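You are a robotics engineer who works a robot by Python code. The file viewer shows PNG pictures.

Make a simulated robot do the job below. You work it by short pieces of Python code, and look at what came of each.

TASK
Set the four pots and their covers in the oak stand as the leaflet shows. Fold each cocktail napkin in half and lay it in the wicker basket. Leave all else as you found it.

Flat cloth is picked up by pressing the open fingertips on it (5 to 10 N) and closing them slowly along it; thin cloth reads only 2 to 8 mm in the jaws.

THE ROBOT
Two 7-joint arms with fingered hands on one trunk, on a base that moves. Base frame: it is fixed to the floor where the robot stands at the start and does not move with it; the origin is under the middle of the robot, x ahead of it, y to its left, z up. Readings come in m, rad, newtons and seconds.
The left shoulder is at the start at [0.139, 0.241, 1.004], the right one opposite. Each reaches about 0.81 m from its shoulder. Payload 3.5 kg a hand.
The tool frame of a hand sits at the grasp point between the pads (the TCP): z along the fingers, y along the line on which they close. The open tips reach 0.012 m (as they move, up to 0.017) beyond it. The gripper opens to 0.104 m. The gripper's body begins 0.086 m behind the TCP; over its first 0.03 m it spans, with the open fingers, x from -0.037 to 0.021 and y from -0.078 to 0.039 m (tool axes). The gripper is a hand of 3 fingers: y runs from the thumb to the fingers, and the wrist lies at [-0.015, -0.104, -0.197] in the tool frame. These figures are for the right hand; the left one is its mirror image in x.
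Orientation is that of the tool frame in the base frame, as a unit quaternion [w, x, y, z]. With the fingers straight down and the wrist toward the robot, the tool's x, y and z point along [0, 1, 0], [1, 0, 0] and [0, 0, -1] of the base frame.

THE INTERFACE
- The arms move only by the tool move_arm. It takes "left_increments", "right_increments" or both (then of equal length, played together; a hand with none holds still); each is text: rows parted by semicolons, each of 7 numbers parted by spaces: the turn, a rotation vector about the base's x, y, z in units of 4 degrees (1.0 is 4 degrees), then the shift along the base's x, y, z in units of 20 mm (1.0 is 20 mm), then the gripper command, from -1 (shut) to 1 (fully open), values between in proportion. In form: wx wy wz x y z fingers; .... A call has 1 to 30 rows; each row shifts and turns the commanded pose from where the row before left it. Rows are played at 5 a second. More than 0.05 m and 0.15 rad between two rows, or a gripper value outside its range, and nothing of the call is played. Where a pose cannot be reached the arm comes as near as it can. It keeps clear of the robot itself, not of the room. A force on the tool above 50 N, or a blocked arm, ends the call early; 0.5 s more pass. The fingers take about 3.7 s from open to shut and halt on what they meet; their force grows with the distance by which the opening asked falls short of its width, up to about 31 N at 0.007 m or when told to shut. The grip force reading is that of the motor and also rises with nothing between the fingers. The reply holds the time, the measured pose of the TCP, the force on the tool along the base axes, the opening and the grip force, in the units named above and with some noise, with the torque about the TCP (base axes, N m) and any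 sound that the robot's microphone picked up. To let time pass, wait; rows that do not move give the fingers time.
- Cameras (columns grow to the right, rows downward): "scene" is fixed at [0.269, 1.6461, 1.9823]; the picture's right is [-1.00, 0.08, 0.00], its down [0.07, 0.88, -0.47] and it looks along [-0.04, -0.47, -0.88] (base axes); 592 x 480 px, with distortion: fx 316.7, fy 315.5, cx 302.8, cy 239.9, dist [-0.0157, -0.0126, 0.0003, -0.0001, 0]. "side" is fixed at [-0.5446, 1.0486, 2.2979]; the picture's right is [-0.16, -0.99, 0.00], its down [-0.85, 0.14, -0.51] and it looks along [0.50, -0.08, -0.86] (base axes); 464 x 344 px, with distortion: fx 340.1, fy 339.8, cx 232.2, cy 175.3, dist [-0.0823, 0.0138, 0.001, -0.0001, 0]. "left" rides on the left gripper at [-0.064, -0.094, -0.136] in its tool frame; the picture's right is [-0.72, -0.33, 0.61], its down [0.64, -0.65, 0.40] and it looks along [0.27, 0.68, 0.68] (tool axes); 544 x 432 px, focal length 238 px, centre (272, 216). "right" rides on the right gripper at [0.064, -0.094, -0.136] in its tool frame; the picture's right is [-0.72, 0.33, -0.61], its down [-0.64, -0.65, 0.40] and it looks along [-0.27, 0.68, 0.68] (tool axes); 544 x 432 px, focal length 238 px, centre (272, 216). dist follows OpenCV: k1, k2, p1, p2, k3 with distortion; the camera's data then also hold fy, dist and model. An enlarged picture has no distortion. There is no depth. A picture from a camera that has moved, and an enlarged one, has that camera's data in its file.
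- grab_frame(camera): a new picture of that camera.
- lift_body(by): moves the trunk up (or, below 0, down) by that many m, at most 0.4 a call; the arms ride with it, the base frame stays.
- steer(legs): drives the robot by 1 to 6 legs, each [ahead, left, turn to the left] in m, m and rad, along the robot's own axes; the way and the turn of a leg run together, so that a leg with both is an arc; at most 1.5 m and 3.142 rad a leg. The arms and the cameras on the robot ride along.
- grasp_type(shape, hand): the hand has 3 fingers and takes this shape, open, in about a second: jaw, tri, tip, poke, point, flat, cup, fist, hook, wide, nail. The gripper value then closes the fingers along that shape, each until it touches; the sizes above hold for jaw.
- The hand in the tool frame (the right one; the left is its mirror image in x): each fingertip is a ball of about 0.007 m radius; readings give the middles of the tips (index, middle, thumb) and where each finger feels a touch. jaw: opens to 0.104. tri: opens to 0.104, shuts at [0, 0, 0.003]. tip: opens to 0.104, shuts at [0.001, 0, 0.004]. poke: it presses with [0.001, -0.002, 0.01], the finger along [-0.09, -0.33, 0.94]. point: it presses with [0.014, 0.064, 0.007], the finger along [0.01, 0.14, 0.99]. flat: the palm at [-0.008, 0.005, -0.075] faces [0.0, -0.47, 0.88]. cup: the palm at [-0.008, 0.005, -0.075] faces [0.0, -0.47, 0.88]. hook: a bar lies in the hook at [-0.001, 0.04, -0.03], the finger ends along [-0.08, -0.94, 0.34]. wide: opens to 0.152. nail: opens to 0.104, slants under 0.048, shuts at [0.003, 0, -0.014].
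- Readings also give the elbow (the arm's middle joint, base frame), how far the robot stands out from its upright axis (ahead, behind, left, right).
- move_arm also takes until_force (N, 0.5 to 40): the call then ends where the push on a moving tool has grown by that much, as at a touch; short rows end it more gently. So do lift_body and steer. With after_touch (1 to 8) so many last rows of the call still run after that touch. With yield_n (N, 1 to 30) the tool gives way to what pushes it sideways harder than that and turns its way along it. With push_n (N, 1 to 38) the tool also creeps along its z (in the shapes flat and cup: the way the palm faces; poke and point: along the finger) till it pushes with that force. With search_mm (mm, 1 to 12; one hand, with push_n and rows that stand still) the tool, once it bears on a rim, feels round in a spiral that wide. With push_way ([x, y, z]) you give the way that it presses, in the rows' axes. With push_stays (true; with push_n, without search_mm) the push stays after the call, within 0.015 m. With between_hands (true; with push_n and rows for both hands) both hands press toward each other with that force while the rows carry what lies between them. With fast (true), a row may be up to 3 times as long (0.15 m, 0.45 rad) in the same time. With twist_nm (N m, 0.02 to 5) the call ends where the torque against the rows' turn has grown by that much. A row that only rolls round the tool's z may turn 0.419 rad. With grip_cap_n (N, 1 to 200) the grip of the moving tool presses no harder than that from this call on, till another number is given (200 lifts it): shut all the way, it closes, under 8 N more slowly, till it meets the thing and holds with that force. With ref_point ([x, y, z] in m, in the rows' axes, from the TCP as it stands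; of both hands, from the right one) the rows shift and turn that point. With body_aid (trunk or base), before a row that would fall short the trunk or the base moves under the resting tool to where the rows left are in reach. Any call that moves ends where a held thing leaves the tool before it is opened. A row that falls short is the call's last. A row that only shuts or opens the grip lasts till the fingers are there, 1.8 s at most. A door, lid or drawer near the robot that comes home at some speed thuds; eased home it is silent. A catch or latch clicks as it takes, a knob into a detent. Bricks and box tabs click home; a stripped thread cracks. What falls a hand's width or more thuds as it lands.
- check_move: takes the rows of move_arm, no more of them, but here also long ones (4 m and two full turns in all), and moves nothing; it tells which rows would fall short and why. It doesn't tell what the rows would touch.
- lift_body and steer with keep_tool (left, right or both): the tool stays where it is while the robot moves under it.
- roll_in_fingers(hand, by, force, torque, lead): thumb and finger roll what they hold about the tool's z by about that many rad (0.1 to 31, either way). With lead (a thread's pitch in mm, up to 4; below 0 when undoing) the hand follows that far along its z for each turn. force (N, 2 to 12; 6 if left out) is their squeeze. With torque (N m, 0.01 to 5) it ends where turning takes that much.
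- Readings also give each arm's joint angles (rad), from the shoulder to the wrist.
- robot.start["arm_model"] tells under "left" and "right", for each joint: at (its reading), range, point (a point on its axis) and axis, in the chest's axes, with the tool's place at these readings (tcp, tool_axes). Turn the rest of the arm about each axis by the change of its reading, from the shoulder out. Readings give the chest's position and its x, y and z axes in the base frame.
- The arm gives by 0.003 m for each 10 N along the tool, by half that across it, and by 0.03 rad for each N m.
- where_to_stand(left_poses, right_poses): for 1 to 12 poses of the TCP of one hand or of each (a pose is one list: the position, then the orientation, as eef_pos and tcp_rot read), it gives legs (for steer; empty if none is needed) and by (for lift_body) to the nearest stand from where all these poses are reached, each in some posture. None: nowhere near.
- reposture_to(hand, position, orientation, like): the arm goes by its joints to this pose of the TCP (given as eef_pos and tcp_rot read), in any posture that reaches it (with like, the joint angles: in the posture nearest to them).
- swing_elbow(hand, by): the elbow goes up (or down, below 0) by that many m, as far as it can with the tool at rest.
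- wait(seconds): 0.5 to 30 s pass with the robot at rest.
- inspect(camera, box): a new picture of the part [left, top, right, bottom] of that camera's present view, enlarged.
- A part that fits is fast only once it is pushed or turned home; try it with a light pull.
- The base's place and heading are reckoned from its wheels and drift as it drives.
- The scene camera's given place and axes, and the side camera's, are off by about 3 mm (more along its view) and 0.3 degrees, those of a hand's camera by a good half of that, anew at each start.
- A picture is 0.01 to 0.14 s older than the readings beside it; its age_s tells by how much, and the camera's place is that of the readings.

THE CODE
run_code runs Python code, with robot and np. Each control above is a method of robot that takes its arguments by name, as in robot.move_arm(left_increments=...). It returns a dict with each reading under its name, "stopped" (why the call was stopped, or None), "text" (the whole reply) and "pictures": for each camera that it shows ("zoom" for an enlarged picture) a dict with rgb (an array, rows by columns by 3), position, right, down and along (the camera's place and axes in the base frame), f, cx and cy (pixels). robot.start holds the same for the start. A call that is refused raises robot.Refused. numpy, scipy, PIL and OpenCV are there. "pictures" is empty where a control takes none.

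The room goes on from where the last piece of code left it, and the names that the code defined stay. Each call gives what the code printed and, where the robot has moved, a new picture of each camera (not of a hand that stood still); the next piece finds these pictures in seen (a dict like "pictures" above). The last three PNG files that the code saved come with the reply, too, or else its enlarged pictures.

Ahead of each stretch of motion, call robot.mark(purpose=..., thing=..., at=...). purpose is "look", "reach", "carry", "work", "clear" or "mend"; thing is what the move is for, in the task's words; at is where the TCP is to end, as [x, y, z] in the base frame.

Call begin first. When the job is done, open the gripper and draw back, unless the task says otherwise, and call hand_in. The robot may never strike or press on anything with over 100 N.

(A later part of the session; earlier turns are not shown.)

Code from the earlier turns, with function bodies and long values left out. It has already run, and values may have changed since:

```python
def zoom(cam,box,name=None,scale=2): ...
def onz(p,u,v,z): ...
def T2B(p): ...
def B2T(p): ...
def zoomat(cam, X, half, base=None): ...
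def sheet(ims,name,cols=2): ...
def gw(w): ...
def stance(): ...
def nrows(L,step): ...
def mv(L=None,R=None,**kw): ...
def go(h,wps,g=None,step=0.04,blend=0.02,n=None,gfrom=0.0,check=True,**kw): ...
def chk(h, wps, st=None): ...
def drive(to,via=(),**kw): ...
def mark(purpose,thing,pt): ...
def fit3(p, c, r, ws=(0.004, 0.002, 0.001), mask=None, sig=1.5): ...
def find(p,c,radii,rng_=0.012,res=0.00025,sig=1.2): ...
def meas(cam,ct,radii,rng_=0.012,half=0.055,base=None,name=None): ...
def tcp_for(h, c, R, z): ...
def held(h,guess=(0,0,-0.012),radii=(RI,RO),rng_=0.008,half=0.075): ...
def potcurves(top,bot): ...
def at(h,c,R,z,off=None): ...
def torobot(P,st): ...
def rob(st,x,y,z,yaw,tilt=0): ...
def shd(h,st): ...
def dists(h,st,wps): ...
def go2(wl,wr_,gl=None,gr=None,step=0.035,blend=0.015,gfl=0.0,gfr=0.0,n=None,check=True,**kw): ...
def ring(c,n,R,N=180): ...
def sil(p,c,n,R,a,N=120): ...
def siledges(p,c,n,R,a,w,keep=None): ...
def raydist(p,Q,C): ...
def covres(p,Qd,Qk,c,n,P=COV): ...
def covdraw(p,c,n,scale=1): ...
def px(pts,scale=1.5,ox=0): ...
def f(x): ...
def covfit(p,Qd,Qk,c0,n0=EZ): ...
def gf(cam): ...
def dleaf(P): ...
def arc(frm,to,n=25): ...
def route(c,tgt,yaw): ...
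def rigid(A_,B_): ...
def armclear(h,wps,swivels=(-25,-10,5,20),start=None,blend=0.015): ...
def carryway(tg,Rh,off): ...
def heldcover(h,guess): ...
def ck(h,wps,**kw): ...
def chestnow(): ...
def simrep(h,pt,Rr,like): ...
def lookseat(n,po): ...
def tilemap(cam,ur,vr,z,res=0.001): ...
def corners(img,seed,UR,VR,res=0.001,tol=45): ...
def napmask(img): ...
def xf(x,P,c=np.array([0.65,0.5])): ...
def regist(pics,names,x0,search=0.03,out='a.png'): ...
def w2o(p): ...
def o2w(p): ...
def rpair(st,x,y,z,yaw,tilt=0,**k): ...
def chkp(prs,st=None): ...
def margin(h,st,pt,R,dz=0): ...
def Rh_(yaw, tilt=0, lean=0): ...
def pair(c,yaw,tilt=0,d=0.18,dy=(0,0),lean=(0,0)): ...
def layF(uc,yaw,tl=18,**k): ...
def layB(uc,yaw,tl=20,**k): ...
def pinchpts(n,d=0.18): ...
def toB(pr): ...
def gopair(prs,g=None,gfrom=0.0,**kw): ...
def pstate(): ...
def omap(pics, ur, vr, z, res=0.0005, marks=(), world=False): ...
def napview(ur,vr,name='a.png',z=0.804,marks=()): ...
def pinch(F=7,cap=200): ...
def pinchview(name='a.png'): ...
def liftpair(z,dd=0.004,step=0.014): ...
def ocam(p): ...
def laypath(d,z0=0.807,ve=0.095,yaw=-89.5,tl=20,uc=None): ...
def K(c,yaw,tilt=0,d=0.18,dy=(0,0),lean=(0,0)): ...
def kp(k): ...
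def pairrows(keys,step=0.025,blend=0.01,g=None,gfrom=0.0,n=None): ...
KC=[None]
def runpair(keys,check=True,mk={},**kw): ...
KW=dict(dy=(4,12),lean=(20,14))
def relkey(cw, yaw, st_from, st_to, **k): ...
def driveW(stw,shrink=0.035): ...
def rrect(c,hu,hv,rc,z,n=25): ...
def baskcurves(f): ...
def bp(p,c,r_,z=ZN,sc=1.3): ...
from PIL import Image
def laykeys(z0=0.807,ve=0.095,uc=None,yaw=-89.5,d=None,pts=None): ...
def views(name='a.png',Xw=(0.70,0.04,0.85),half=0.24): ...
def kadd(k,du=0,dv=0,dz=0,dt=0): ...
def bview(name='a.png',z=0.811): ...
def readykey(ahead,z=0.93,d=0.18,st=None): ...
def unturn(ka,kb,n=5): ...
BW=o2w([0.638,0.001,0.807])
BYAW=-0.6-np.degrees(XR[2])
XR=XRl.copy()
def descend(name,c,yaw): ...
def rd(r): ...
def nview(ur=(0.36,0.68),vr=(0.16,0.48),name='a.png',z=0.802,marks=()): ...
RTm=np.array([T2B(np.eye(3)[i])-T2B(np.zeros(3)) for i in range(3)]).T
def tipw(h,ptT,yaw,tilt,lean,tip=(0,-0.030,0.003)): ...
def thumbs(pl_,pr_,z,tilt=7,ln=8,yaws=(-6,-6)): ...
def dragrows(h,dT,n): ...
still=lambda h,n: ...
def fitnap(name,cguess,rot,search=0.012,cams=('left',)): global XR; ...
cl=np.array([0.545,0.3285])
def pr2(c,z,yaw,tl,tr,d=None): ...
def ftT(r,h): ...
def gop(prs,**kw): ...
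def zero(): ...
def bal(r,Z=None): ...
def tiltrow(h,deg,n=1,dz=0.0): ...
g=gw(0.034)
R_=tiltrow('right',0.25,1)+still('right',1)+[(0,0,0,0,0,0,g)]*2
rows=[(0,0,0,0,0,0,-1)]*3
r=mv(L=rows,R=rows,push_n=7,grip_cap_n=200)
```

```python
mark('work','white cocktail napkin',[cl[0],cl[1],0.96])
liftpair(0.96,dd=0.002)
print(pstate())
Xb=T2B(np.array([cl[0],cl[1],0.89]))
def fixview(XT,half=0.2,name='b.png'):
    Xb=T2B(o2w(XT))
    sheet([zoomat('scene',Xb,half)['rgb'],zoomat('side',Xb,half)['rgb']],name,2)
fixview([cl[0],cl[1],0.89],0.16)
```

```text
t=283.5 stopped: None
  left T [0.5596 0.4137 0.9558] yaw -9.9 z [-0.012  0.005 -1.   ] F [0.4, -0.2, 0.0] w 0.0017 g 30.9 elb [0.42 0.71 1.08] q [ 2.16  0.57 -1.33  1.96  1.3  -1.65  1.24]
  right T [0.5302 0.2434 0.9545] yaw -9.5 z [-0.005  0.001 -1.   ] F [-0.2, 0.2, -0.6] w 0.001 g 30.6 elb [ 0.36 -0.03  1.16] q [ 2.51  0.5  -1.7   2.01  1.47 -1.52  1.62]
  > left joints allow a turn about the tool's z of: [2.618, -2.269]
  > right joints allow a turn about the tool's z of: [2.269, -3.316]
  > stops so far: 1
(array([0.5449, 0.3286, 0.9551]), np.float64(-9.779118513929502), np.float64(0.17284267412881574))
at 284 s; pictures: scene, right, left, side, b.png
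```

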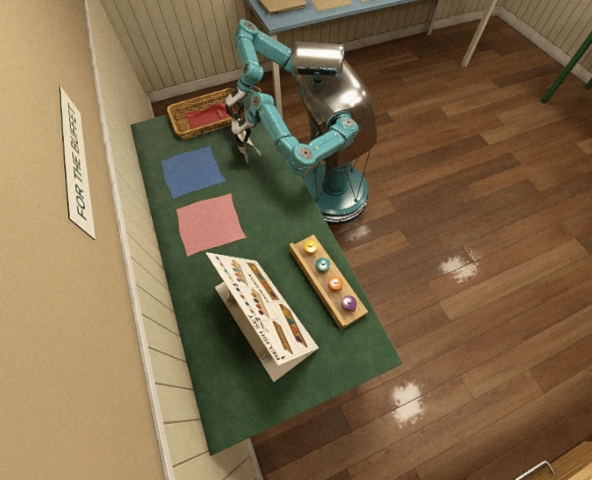

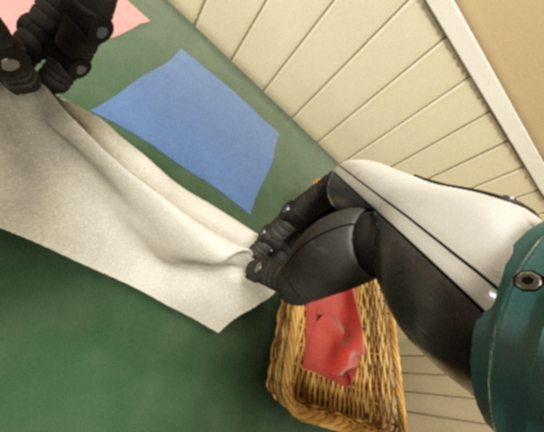

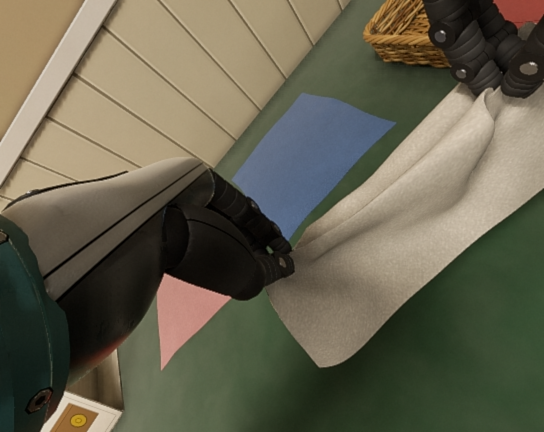

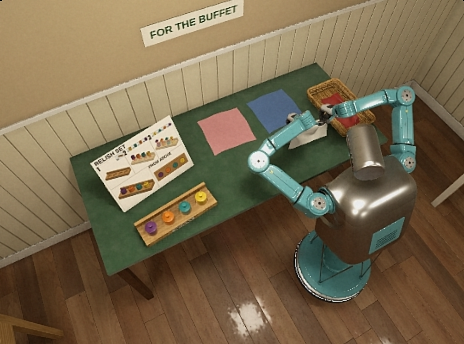

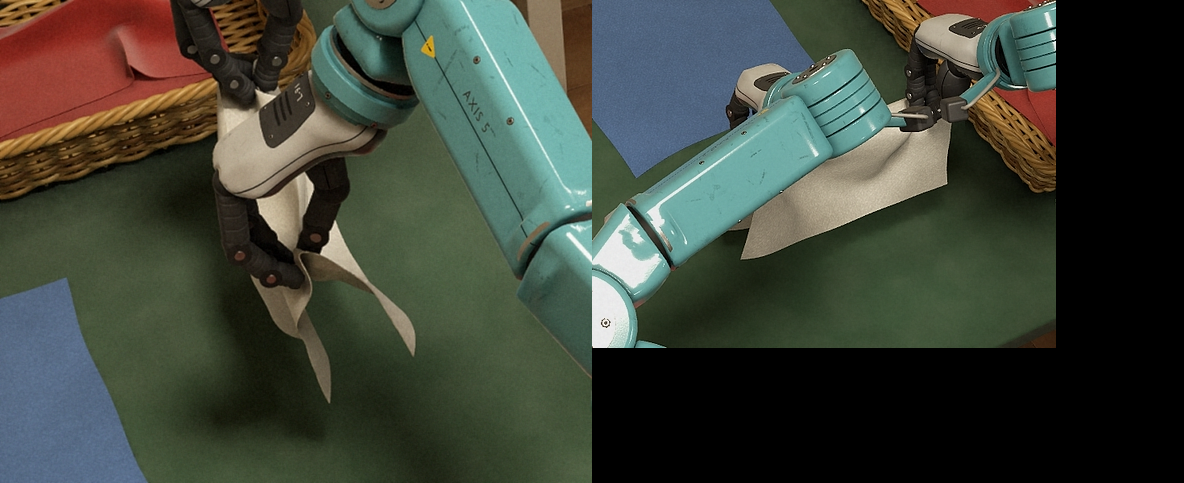

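```python
cc,yy,dd=pstate(); d0=dd
KC[0]=K(cc,yy,0,d=d0)
UC=0.70; LS=(0.152,0.245,-20)
kt=relkey([UC,0.12,1.0],-88.0,stance(),LS,d=d0,**KW)
print(kt)
ks_=unturn(KC[0],kt,4)[1:]
print(chkp([kp(k) for k in ks_]))
def layW(pts,uc=None,yaw=-88.0,d=None):
    uc=UC if uc is None else uc; d=d0 if d is None else d
    return [K(w2o([uc,v,z]),yaw+np.degrees(XR[2]),t,d=d,**KW) for v,z,t in pts]
PW=[(0.10,0.948,0),(0.066,0.922,-6),(0.025,0.882,-13),(-0.011,0.842,-20)]
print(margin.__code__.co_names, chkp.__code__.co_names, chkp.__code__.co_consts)
for v,z,t in PW+[(-0.017,0.845,-12),(-0.022,0.875,-10)]:
    p=kp(K([UC,v,z],-88,t,d=d0,**KW))
    print(v,z,t,[np.round(margin(h,LS,p[i][0],p[i][1]),3) for i,h in enumerate(('left','right'))])
```

```text
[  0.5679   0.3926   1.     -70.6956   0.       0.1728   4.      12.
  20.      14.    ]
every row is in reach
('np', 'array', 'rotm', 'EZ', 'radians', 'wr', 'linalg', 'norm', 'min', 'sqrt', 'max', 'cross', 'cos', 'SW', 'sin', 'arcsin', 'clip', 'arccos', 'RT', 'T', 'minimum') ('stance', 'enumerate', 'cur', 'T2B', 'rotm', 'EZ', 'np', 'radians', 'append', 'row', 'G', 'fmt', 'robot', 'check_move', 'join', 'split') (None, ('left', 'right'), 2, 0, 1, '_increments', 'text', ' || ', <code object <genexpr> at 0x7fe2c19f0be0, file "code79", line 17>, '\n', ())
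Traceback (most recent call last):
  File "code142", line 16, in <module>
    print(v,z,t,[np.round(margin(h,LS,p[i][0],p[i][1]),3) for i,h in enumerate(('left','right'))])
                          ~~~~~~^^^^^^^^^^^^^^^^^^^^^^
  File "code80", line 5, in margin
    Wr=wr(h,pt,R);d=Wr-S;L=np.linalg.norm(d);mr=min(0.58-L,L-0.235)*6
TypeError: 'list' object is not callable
at 285 s; pictures: scene, side
```

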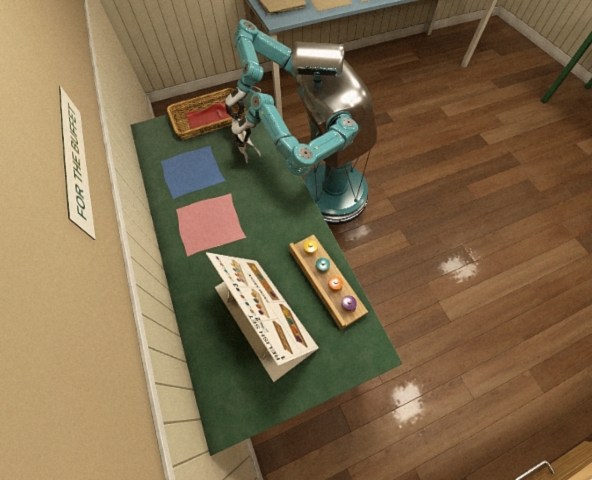

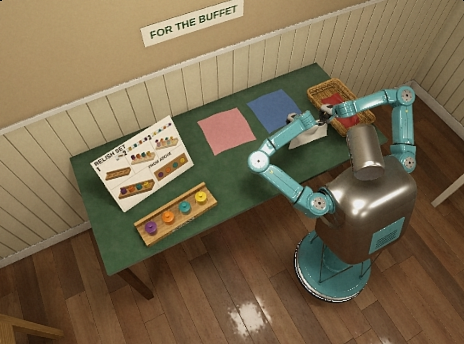

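```python
def wr(h,pt,R):
    return np.array(pt)+RTm.T@R@np.array([0.015 if h=='left' else -0.015,-0.104,-0.197])
for v,z,t in [(0.12,1.0,0)]+PW+[(-0.017,0.845,-12),(-0.022,0.875,-10)]:
    p_=kp(K([UC,v,z],-88,t,d=d0,**KW))
    print(v,z,t,[np.round(margin(h,LS,p_[i][0],p_[i][1]),3) for i,h in enumerate(('left','right'))])
for LS_ in [(0.152,0.245,-20),(0.152,0.235,-20),(0.155,0.23,-20)]:
    print(LS_,chkp([kp(K([UC,v,z],-88,t,d=d0,**KW)) for v,z,t in [(0.12,1.0,0)]+PW+[(-0.017,0.845,-12),(-0.022,0.875,-10)]],LS_))
```

```text
0.12 1.0 0 [np.float64(0.762), np.float64(0.213)]
0.1 0.948 0 [np.float64(0.818), np.float64(0.26)]
0.066 0.922 -6 [np.float64(0.669), np.float64(0.42)]
0.025 0.882 -13 [np.float64(0.453), np.float64(0.582)]
-0.011 0.842 -20 [np.float64(0.207), np.float64(0.664)]
-0.017 0.845 -12 [np.float64(0.321), np.float64(0.643)]
-0.022 0.875 -10 [np.float64(0.312), np.float64(0.668)]
(0.152, 0.245, -20) every row is in reach
(0.152, 0.235, -20) every row is in reach
(0.155, 0.23, -20) every row is in reach
at 285 s; pictures: scene, side
```

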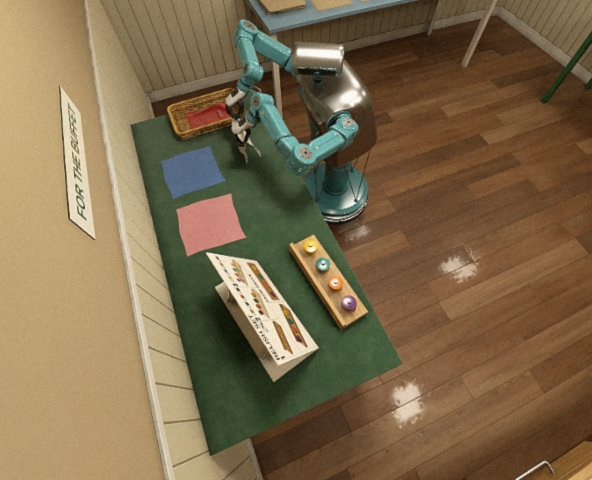

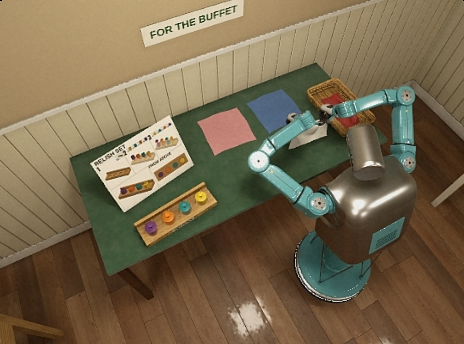

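```python
mark('carry','white cocktail napkin',w2o([UC,-0.011,0.842]))
runpair([kt],step=0.02)
driveW(LS)
pl=gf('left'); pr=gf('right')
XRn=regist([pl,pr],['blue','pink'],XR,0.03,'a.png'); print(XRn,XR)
```

```text
t=289.4 stopped: None
  left T [0.6497 0.4205 1.0003] yaw -66.4 z [ 0.312  0.137 -0.94 ] F [0.9, -0.5, 0.0] w 0.0017 g 30.6 elb [0.42 0.71 1.07] q [ 2.13  0.55 -1.25  1.54  1.51 -1.32 -0.19]
  right T [0.4868 0.364  0.9995] yaw -58.8 z [ 0.206  0.128 -0.97 ] F [0.2, 0.0, -1.2] w 0.001 g 31.1 elb [0.35 0.14 1.21] q [ 2.67 -0.07 -1.66  1.61  1.8  -1.87  2.61]
  > left joints allow a turn about the tool's z of: [1.222, -0.524]
  > right joints allow a turn about the tool's z of: [1.047, -5.236]
  > stops so far: 1
t=291.1 stopped: None
  left T [0.718  0.1144 1.    ] yaw -85.4 z [ 0.339  0.027 -0.94 ] F [0.6, -0.9, 0.0] w 0.0017 g 31.2 elb [0.6  0.46 1.07] q [ 2.13  0.55 -1.25  1.54  1.51 -1.32 -0.19]
  right T [0.5452 0.1141 0.9991] yaw -77.7 z [ 0.236  0.054 -0.97 ] F [0.7, 0.2, -1.3] w 0.0007 g 31.2 elb [ 0.35 -0.05  1.21] q [ 2.67 -0.07 -1.66  1.62  1.8  -1.87  2.62]
  > stops so far: 1
stance [  0.0832   0.2593 -21.6661] [-0.0048, 0.2723, -0.053] [0.117, 0.2662, 1.009] [0.68, 0.24, 0.45, 0.3]
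world stance by old registration [0.1453 0.2493 0.    ] -19.689558346997636
reg [-0.0501 -0.0097] rot -3.02 n 49 med res 0.0007
[-0.0501 -0.0097 -0.0528] [-0.0538 -0.0075 -0.0345]
at 291 s; pictures: scene, right, left, side, a.png
```

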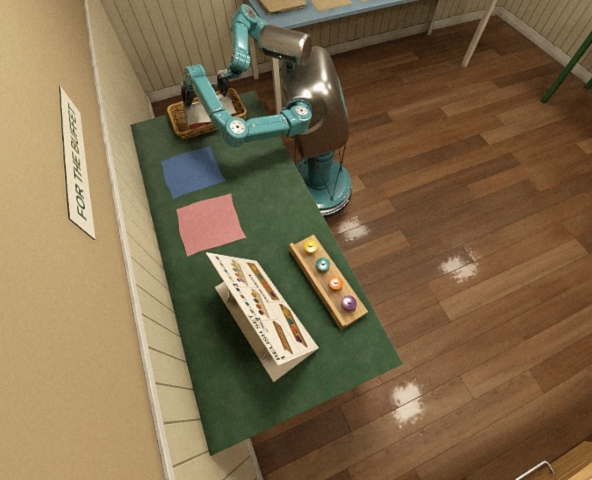

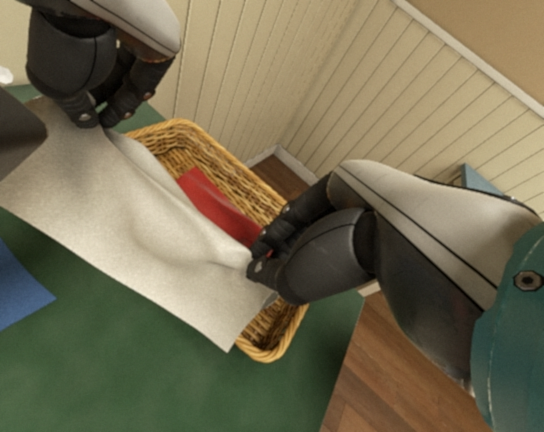

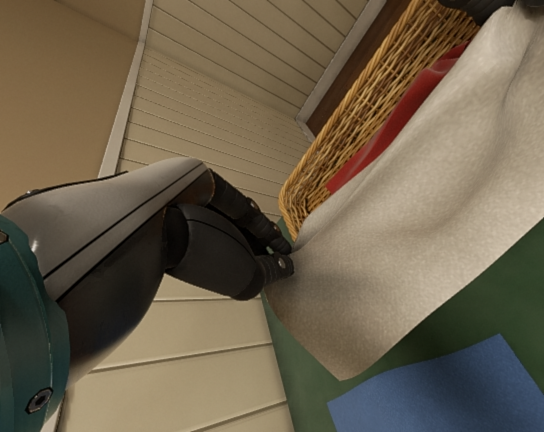

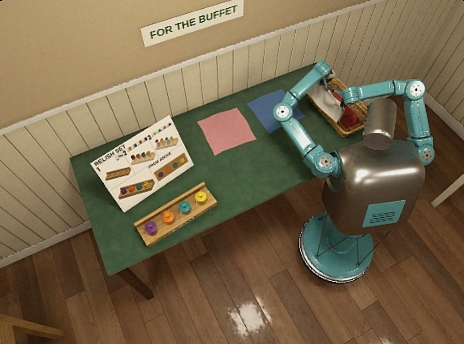

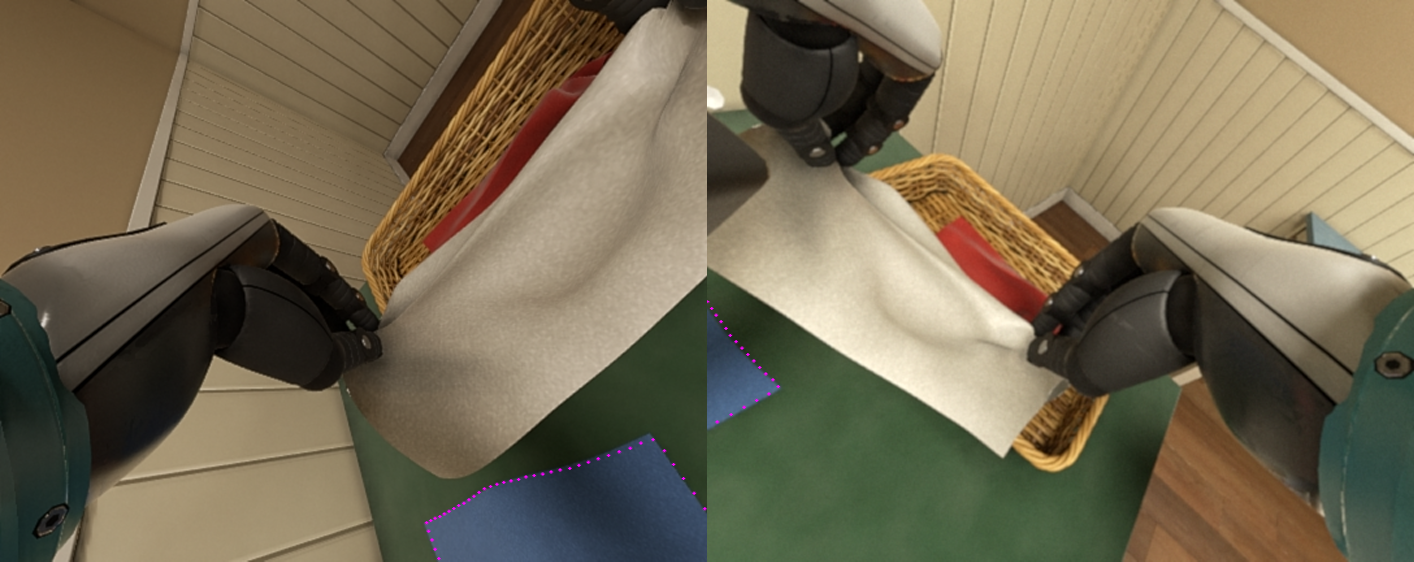

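```python
XR=XRn.copy()
import cv2
def rimpts(cW=None,yaw=None,z=0.855,a=0.184,b=0.1115,rr=0.025):
    cW=BW if cW is None else cW; yaw=BYAW if yaw is None else yaw
    P=[]
    for sx,sy,a0 in [(1,1,0),(-1,1,90),(-1,-1,180),(1,-1,270)]:
        for t in np.radians(np.linspace(a0,a0+90,5)):
            P.append([sx*(a-rr)+rr*np.cos(t),sy*(b-rr)+rr*np.sin(t)])
    P=np.array(P); th=np.radians(yaw); M=np.array([[np.cos(th),-np.sin(th)],[np.sin(th),np.cos(th)]])
    P=P@M.T+np.array(cW[:2])
    return np.array([w2o([x,y,z]) for x,y in P])
def rimview(name='a.png',z=0.855):
    pl=gf('left'); pr=gf('right')
    c=w2o(BW); ur=(c[0]-0.25,c[0]+0.25); vr=(c[1]-0.17,c[1]+0.17); res=0.0007
    out=[]
    for p in (pl,pr):
        o=np.ascontiguousarray(omap([p],ur,vr,z,res=res))
        P=rimpts(); q=np.c_[(vr[1]-P[:,1])/res,(ur[1]-P[:,0])/res].astype(np.int32)
        cv2.polylines(o,[q],True,(255,0,255),1)
        out.append(o)
    sheet(out,name,2)
rimview()
print(o2w(np.r_[stance()[:2],0]),stance()[2]-np.degrees(XR[2]), o2w(pstate()[0]))
```

```text
[0.1463 0.2421 0.    ] -18.643021376705278 [0.7015 0.1261 0.9995]
at 293 s; pictures: a.png
```

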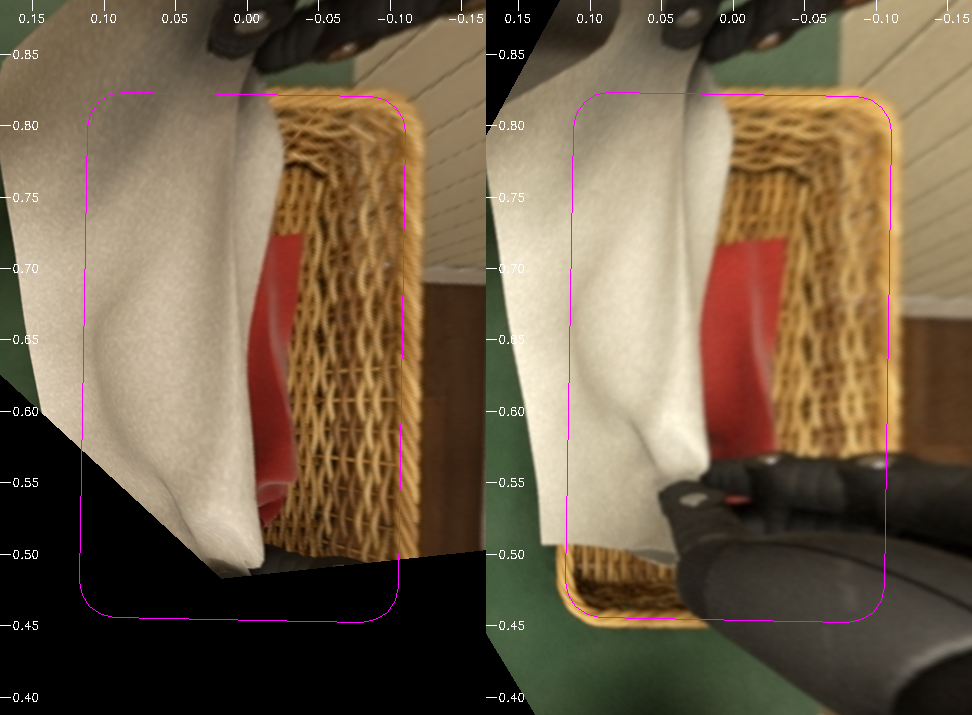

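```python
PW=[(0.098,0.948,0),(0.066,0.922,-5),(0.025,0.884,-11),(-0.011,0.842,-16)]
ks=layW(PW)
print(chkp([kp(k) for k in ks]))
runpair(ks[:2],step=0.013)
fixview(ks[1][:3]-np.array([0,0,0.06]),0.18)
```

```text
every row is in reach
t=296.2 stopped: None
  left T [0.7134 0.0521 0.922 ] yaw -85.5 z [ 0.339  0.1   -0.936] F [1.0, -1.1, 0.2] w 0.0017 g 31.1 elb [0.6  0.4  1.04] q [ 2.03  0.37 -1.35  1.45  1.36 -1.26 -0.13]
  right T [0.5408 0.056  0.9221] yaw -77.8 z [ 0.221  0.131 -0.966] F [0.5, 0.5, -0.8] w 0.0007 g 30.8 elb [ 0.35 -0.12  1.17] q [ 2.53  0.14 -1.75  1.91  1.68 -1.72  2.73]
  > left joints allow a turn about the tool's z of: [1.047, -0.524]
  > right joints allow a turn about the tool's z of: [1.222, -2.094]
  > stops so far: 1
at 296 s; pictures: scene, right, left, side, b.png
```

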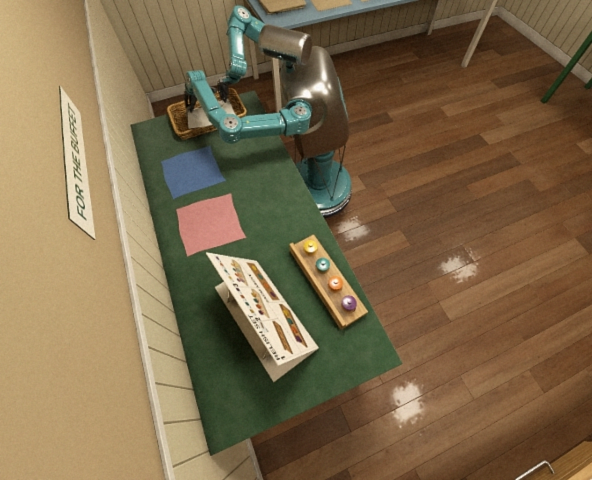

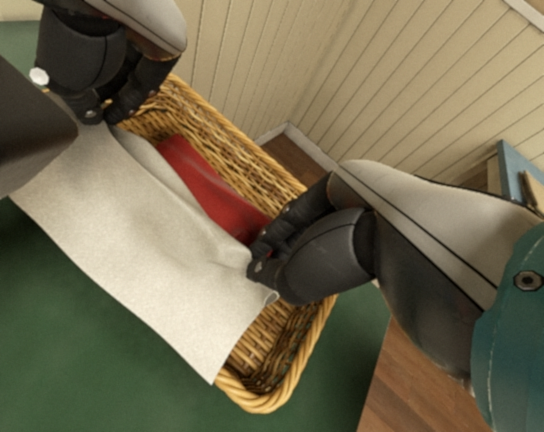

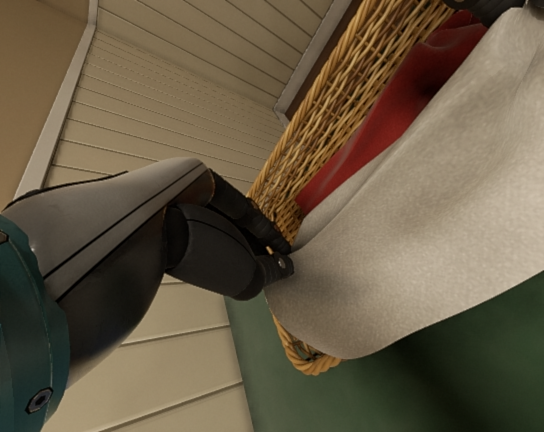

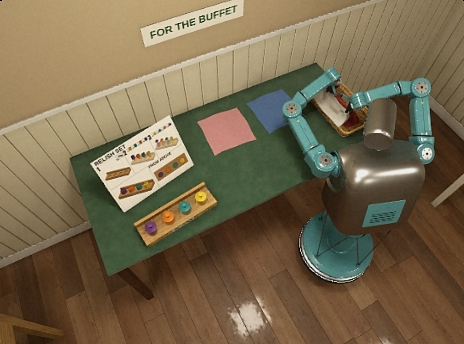

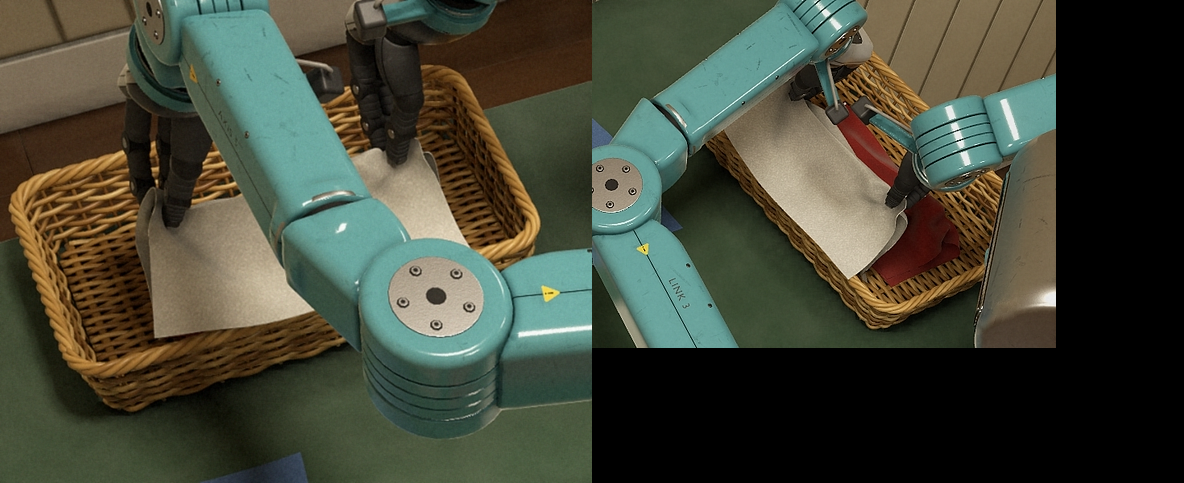

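```python
runpair(ks[2:],step=0.012)
bview(z=0.816)
fixview(ks[-1][:3]+np.array([0,0.03,0]),0.18)
```

```text
t=299.2 stopped: None
  left T [ 0.7088 -0.0234  0.8421] yaw -81.5 z [ 0.315  0.294 -0.903] F [1.2, -1.6, -0.6] w 0.0017 g 30.9 elb [0.57 0.29 1.02] q [ 1.98 -0.02 -1.49  0.99  1.29 -1.26 -0.16]
  right T [ 0.5362 -0.0212  0.8421] yaw -75.2 z [ 0.176  0.314 -0.933] F [1.2, 0.3, -0.6] w 0.0007 g 30.6 elb [ 0.32 -0.22  1.12] q [ 2.36  0.49 -1.88  2.09  1.47 -1.48  2.62]
  > left joints allow a turn about the tool's z of: [0.349, -0.349]
  > right joints allow a turn about the tool's z of: [0.524, -1.745]
  > stops so far: 1
at 299 s; pictures: scene, right, left, side, a.png, b.png
```

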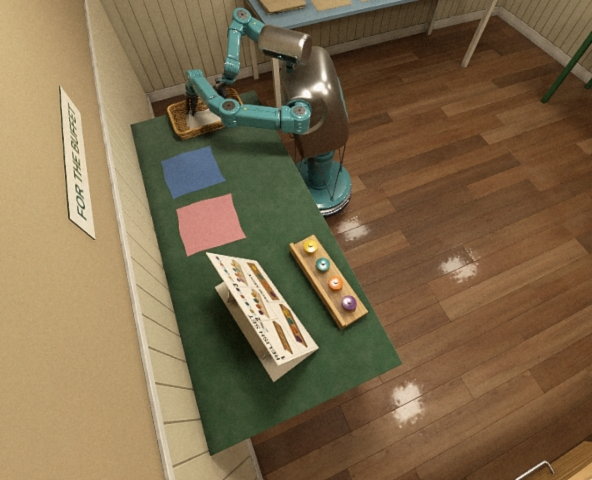

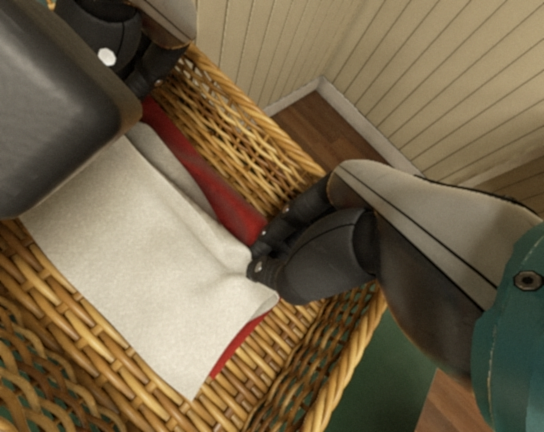

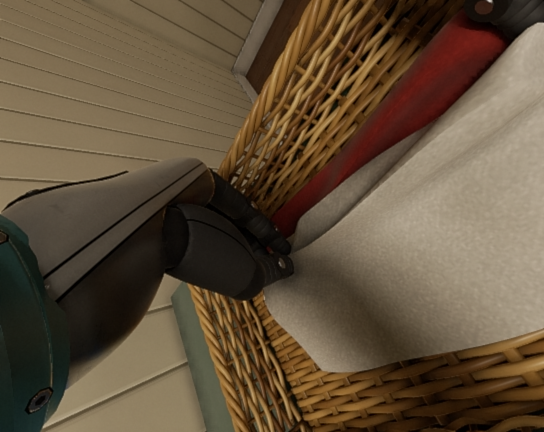

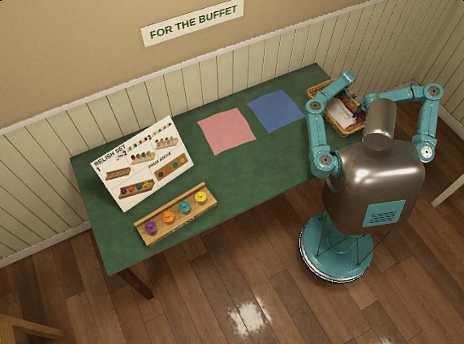

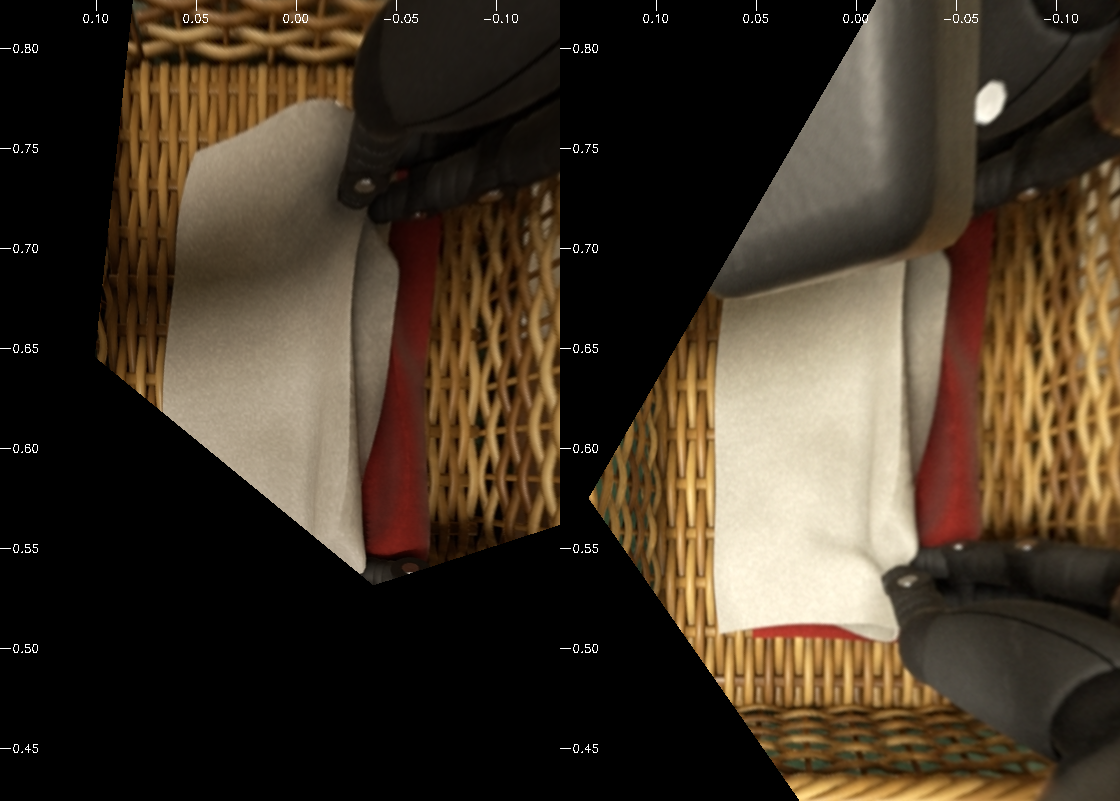

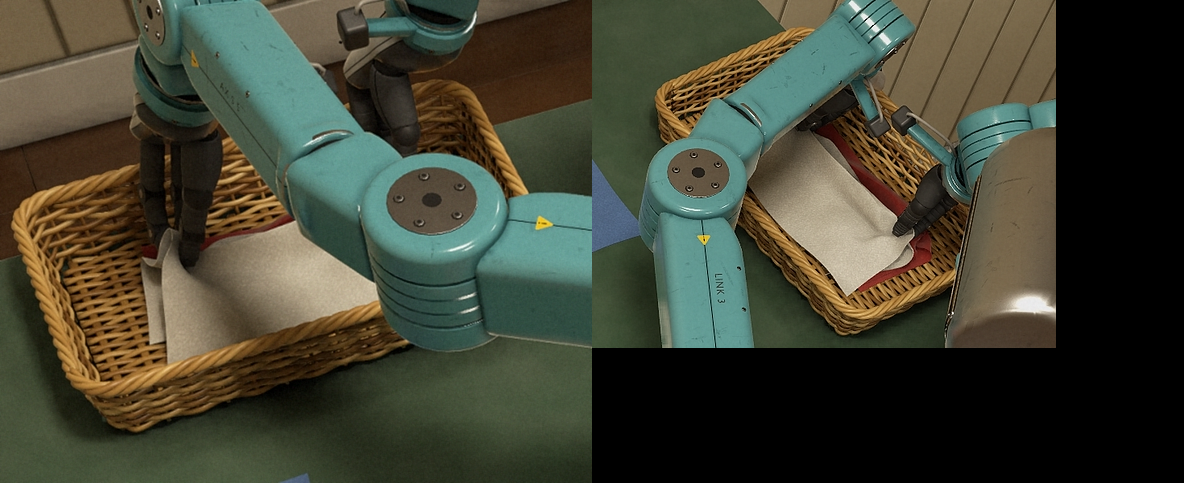

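```python
Xb=T2B(np.array([0.82,0.05,0.82]))
zs=zoomat('scene',Xb,0.07); Xb2=T2B(np.array([0.59,0.04,0.82])); zd=zoomat('side',Xb2,0.08)
sheet([zs['rgb'],zd['rgb']],'a.png',2)
a=zoom('right',[150,220,330,420],'b.png',2)
```

```text
at 299 s; pictures: a.png, b.png
```

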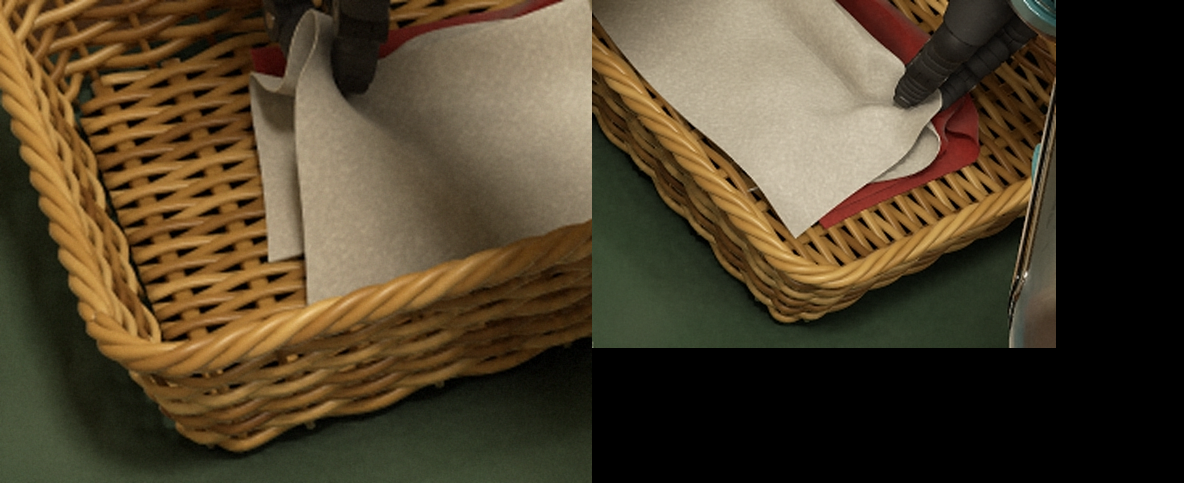

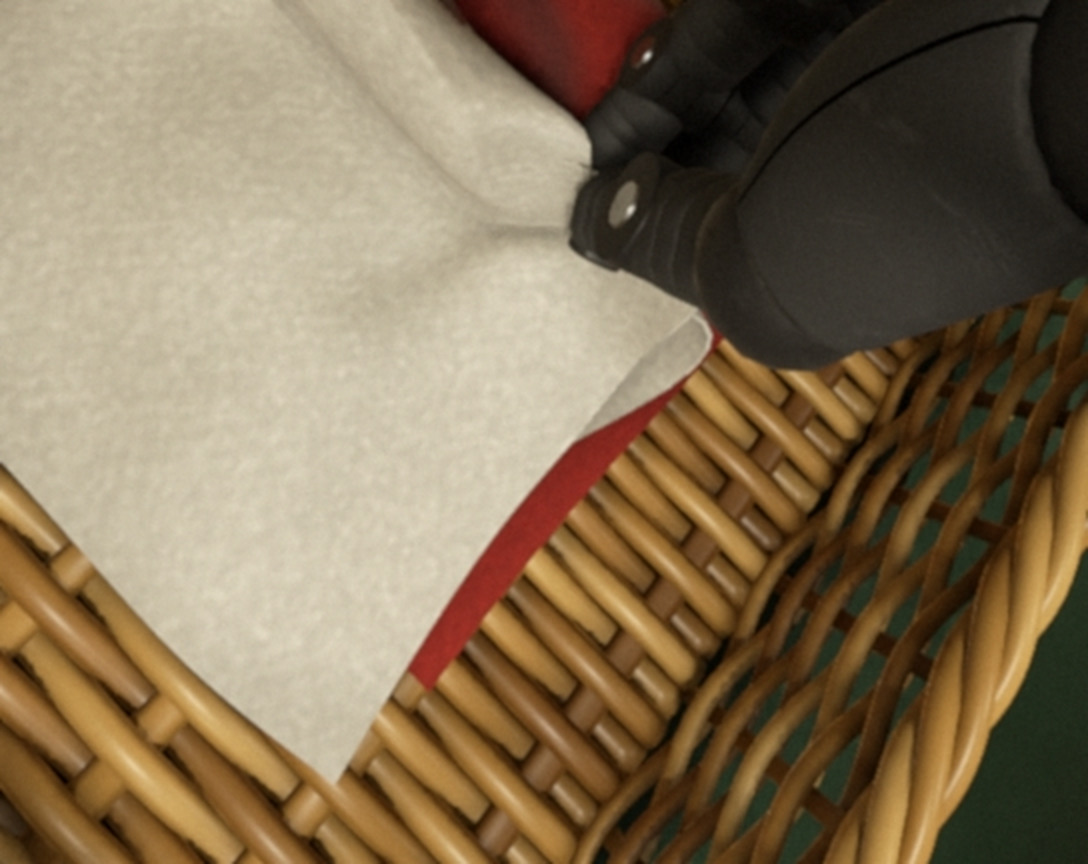

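```python
def wpt(p,x,y,z): return np.round(B2T(onz(p,x,y,z)),3)
print('lower far corner',wpt(zs,269,261,0.815),'top far edge at rim',wpt(zs,307,305,0.815),'red crease corner',wpt(zs,251,50,0.811))
print('sliver',wpt(zd,157,191,0.815),'top near corner',wpt(zd,204,237,0.813),'lower end edge',wpt(zd,285,182,0.82),wpt(zd,333,167,0.82),'red corner',wpt(zd,230,227,0.81))
Xb2=T2B(np.array([0.62,0.06,0.82])); zd2=zoomat('side',Xb2,0.045)
Image.fromarray(zd2['rgb']).resize((928,696),Image.LANCZOS).save('a.png')
print(o2w([0.748,0.049,0.816]),o2w([0.508,0.068,0.816]))
```

```text
lower far corner [0.831 0.049 0.815] top far edge at rim [0.824 0.076 0.815] red crease corner [ 0.812 -0.065  0.811]
sliver [0.6   0.076 0.815] top near corner [0.567 0.072 0.813] lower end edge [0.573 0.02  0.82 ] [ 0.569 -0.007  0.82 ] red corner [0.568 0.054 0.81 ]
[0.8212 0.0671 0.816 ] [0.5805 0.0734 0.816 ]
at 299 s; pictures: a.png
```

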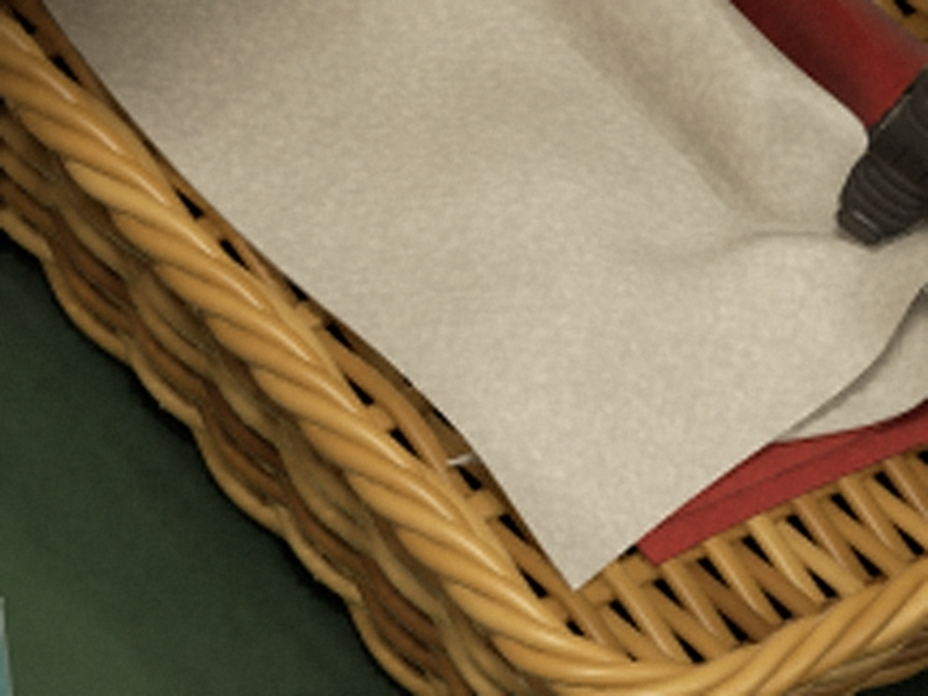

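```python
ks2=layW([(-0.031,0.843,-12),(-0.035,0.848,-11),(-0.038,0.875,-10)])
print(chkp([kp(k) for k in ks2]))
mark('carry','white cocktail napkin',ks2[0][:3])
runpair(ks2[:1],step=0.008)
Xb=T2B(np.array([0.82,0.03,0.82]))
zs=zoomat('scene',Xb,0.07); Xb2=T2B(np.array([0.59,0.02,0.82])); zd=zoomat('side',Xb2,0.08)
sheet([zs['rgb'],zd['rgb']],'b.png',2)
bview(z=0.816)
```

```text
every row is in reach
t=300.7 stopped: None
  left T [ 0.7083 -0.0449  0.8434] yaw -82.5 z [ 0.317  0.231 -0.92 ] F [1.1, -1.6, -0.4] w 0.0017 g 30.8 elb [0.56 0.28 1.02] q [ 1.97 -0.05 -1.46  0.94  1.29 -1.21 -0.18]
  right T [ 0.5355 -0.0412  0.8429] yaw -76.2 z [ 0.194  0.248 -0.949] F [1.0, 0.2, -1.5] w 0.0007 g 31.2 elb [ 0.31 -0.22  1.12] q [ 2.4   0.5  -1.92  2.11  1.44 -1.51  2.62]
  > left joints allow a turn about the tool's z of: [0.349, -0.524]
  > right joints allow a turn about the tool's z of: [0.524, -1.745]
  > stops so far: 1
at 301 s; pictures: scene, right, left, side, b.png, a.png
```

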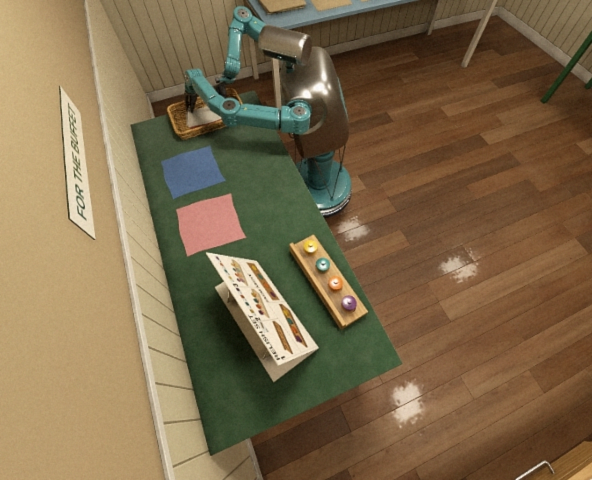

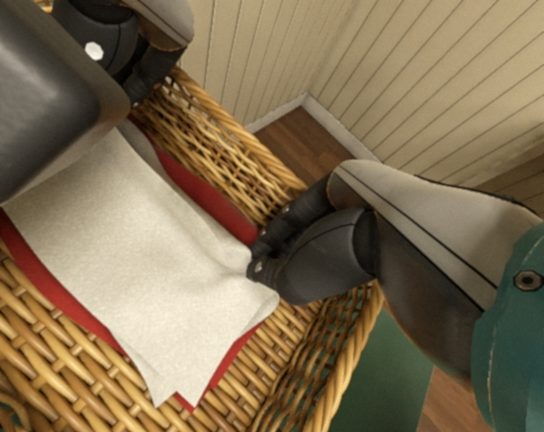

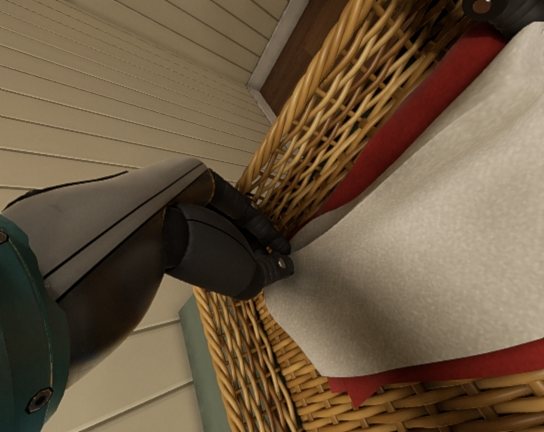

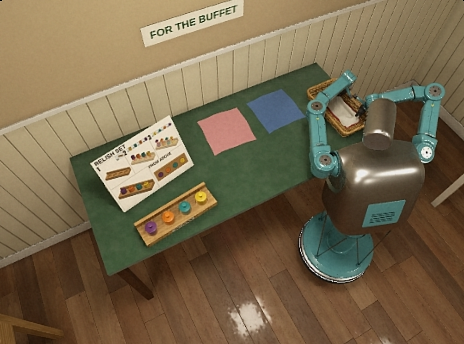

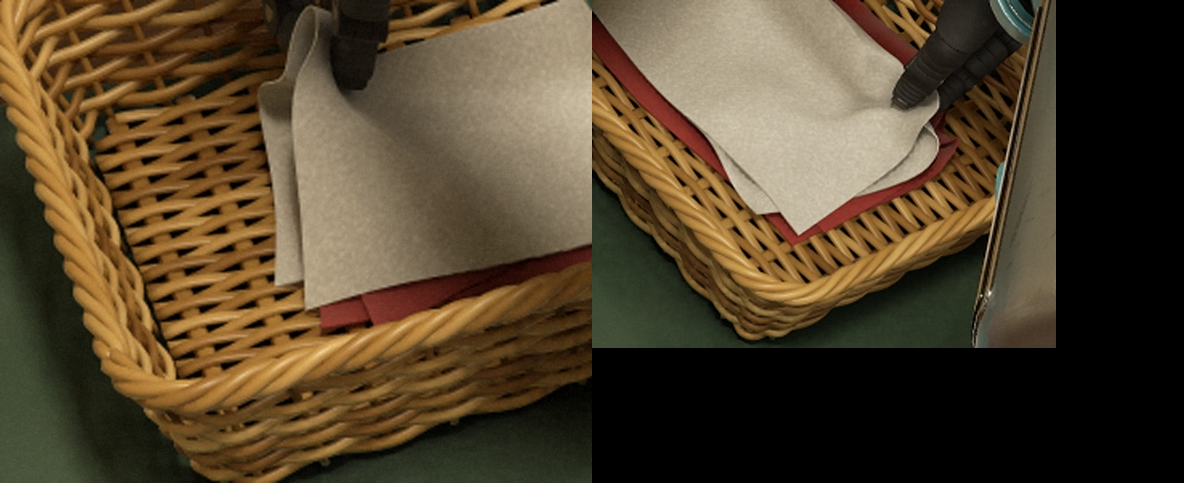

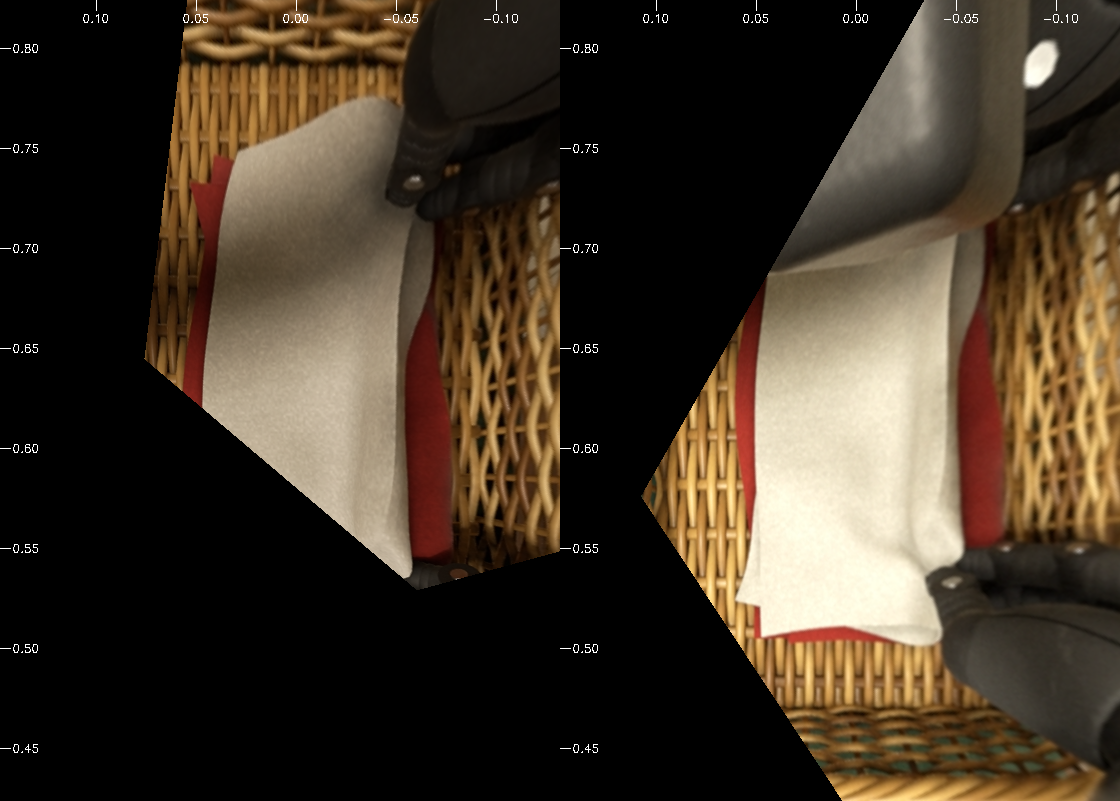

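```python
mark('clear','white cocktail napkin',ks2[2][:3])
runpair(ks2[1:2],g=gw(0.022),n=4)
runpair(ks2[2:],step=0.01)
bview(z=0.818)
Xb=T2B(np.array([0.82,0.01,0.82]))
zs=zoomat('scene',Xb,0.09); Xb2=T2B(np.array([0.62,0.01,0.82])); zd=zoomat('side',Xb2,0.1)
sheet([zs['rgb'],zd['rgb']],'b.png',2)
```

```text
t=302.0 stopped: None
  left T [ 0.7081 -0.0476  0.8475] yaw -83.2 z [ 0.323  0.206 -0.924] F [2.1, -1.1, -0.4] w 0.0224 g 0.1 elb [0.57 0.28 1.02] q [ 1.97 -0.04 -1.45  0.96  1.28 -1.19 -0.18]
  right T [ 0.5351 -0.0452  0.8479] yaw -76.2 z [ 0.197  0.236 -0.951] F [0.1, 0.5, -0.6] w 0.0235 g 0.1 elb [ 0.31 -0.22  1.12] q [ 2.4   0.51 -1.92  2.11  1.44 -1.52  2.62]
  > left joints allow a turn about the tool's z of: [0.349, -0.524]
  > right joints allow a turn about the tool's z of: [0.524, -1.745]
  > stops so far: 1
t=303.5 stopped: None
  left T [ 0.7078 -0.051   0.875 ] yaw -83.7 z [ 0.33   0.192 -0.924] F [1.7, -1.1, -0.1] w 0.0224 g 0.0 elb [0.56 0.28 1.04] q [ 2.01 -0.06 -1.44  0.92  1.32 -1.21 -0.21]
  right T [ 0.5345 -0.0475  0.8751] yaw -76.7 z [ 0.199  0.216 -0.956] F [-0.4, 0.3, -1.1] w 0.0231 g 0.1 elb [ 0.31 -0.22  1.14] q [ 2.44  0.51 -1.88  2.09  1.49 -1.57  2.58]
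  > left joints allow a turn about the tool's z of: [0.349, -0.349]
  > right joints allow a turn about the tool's z of: [0.524, -1.745]
  > stops so far: 1
at 303 s; pictures: scene, right, left, side, a.png, b.png
```

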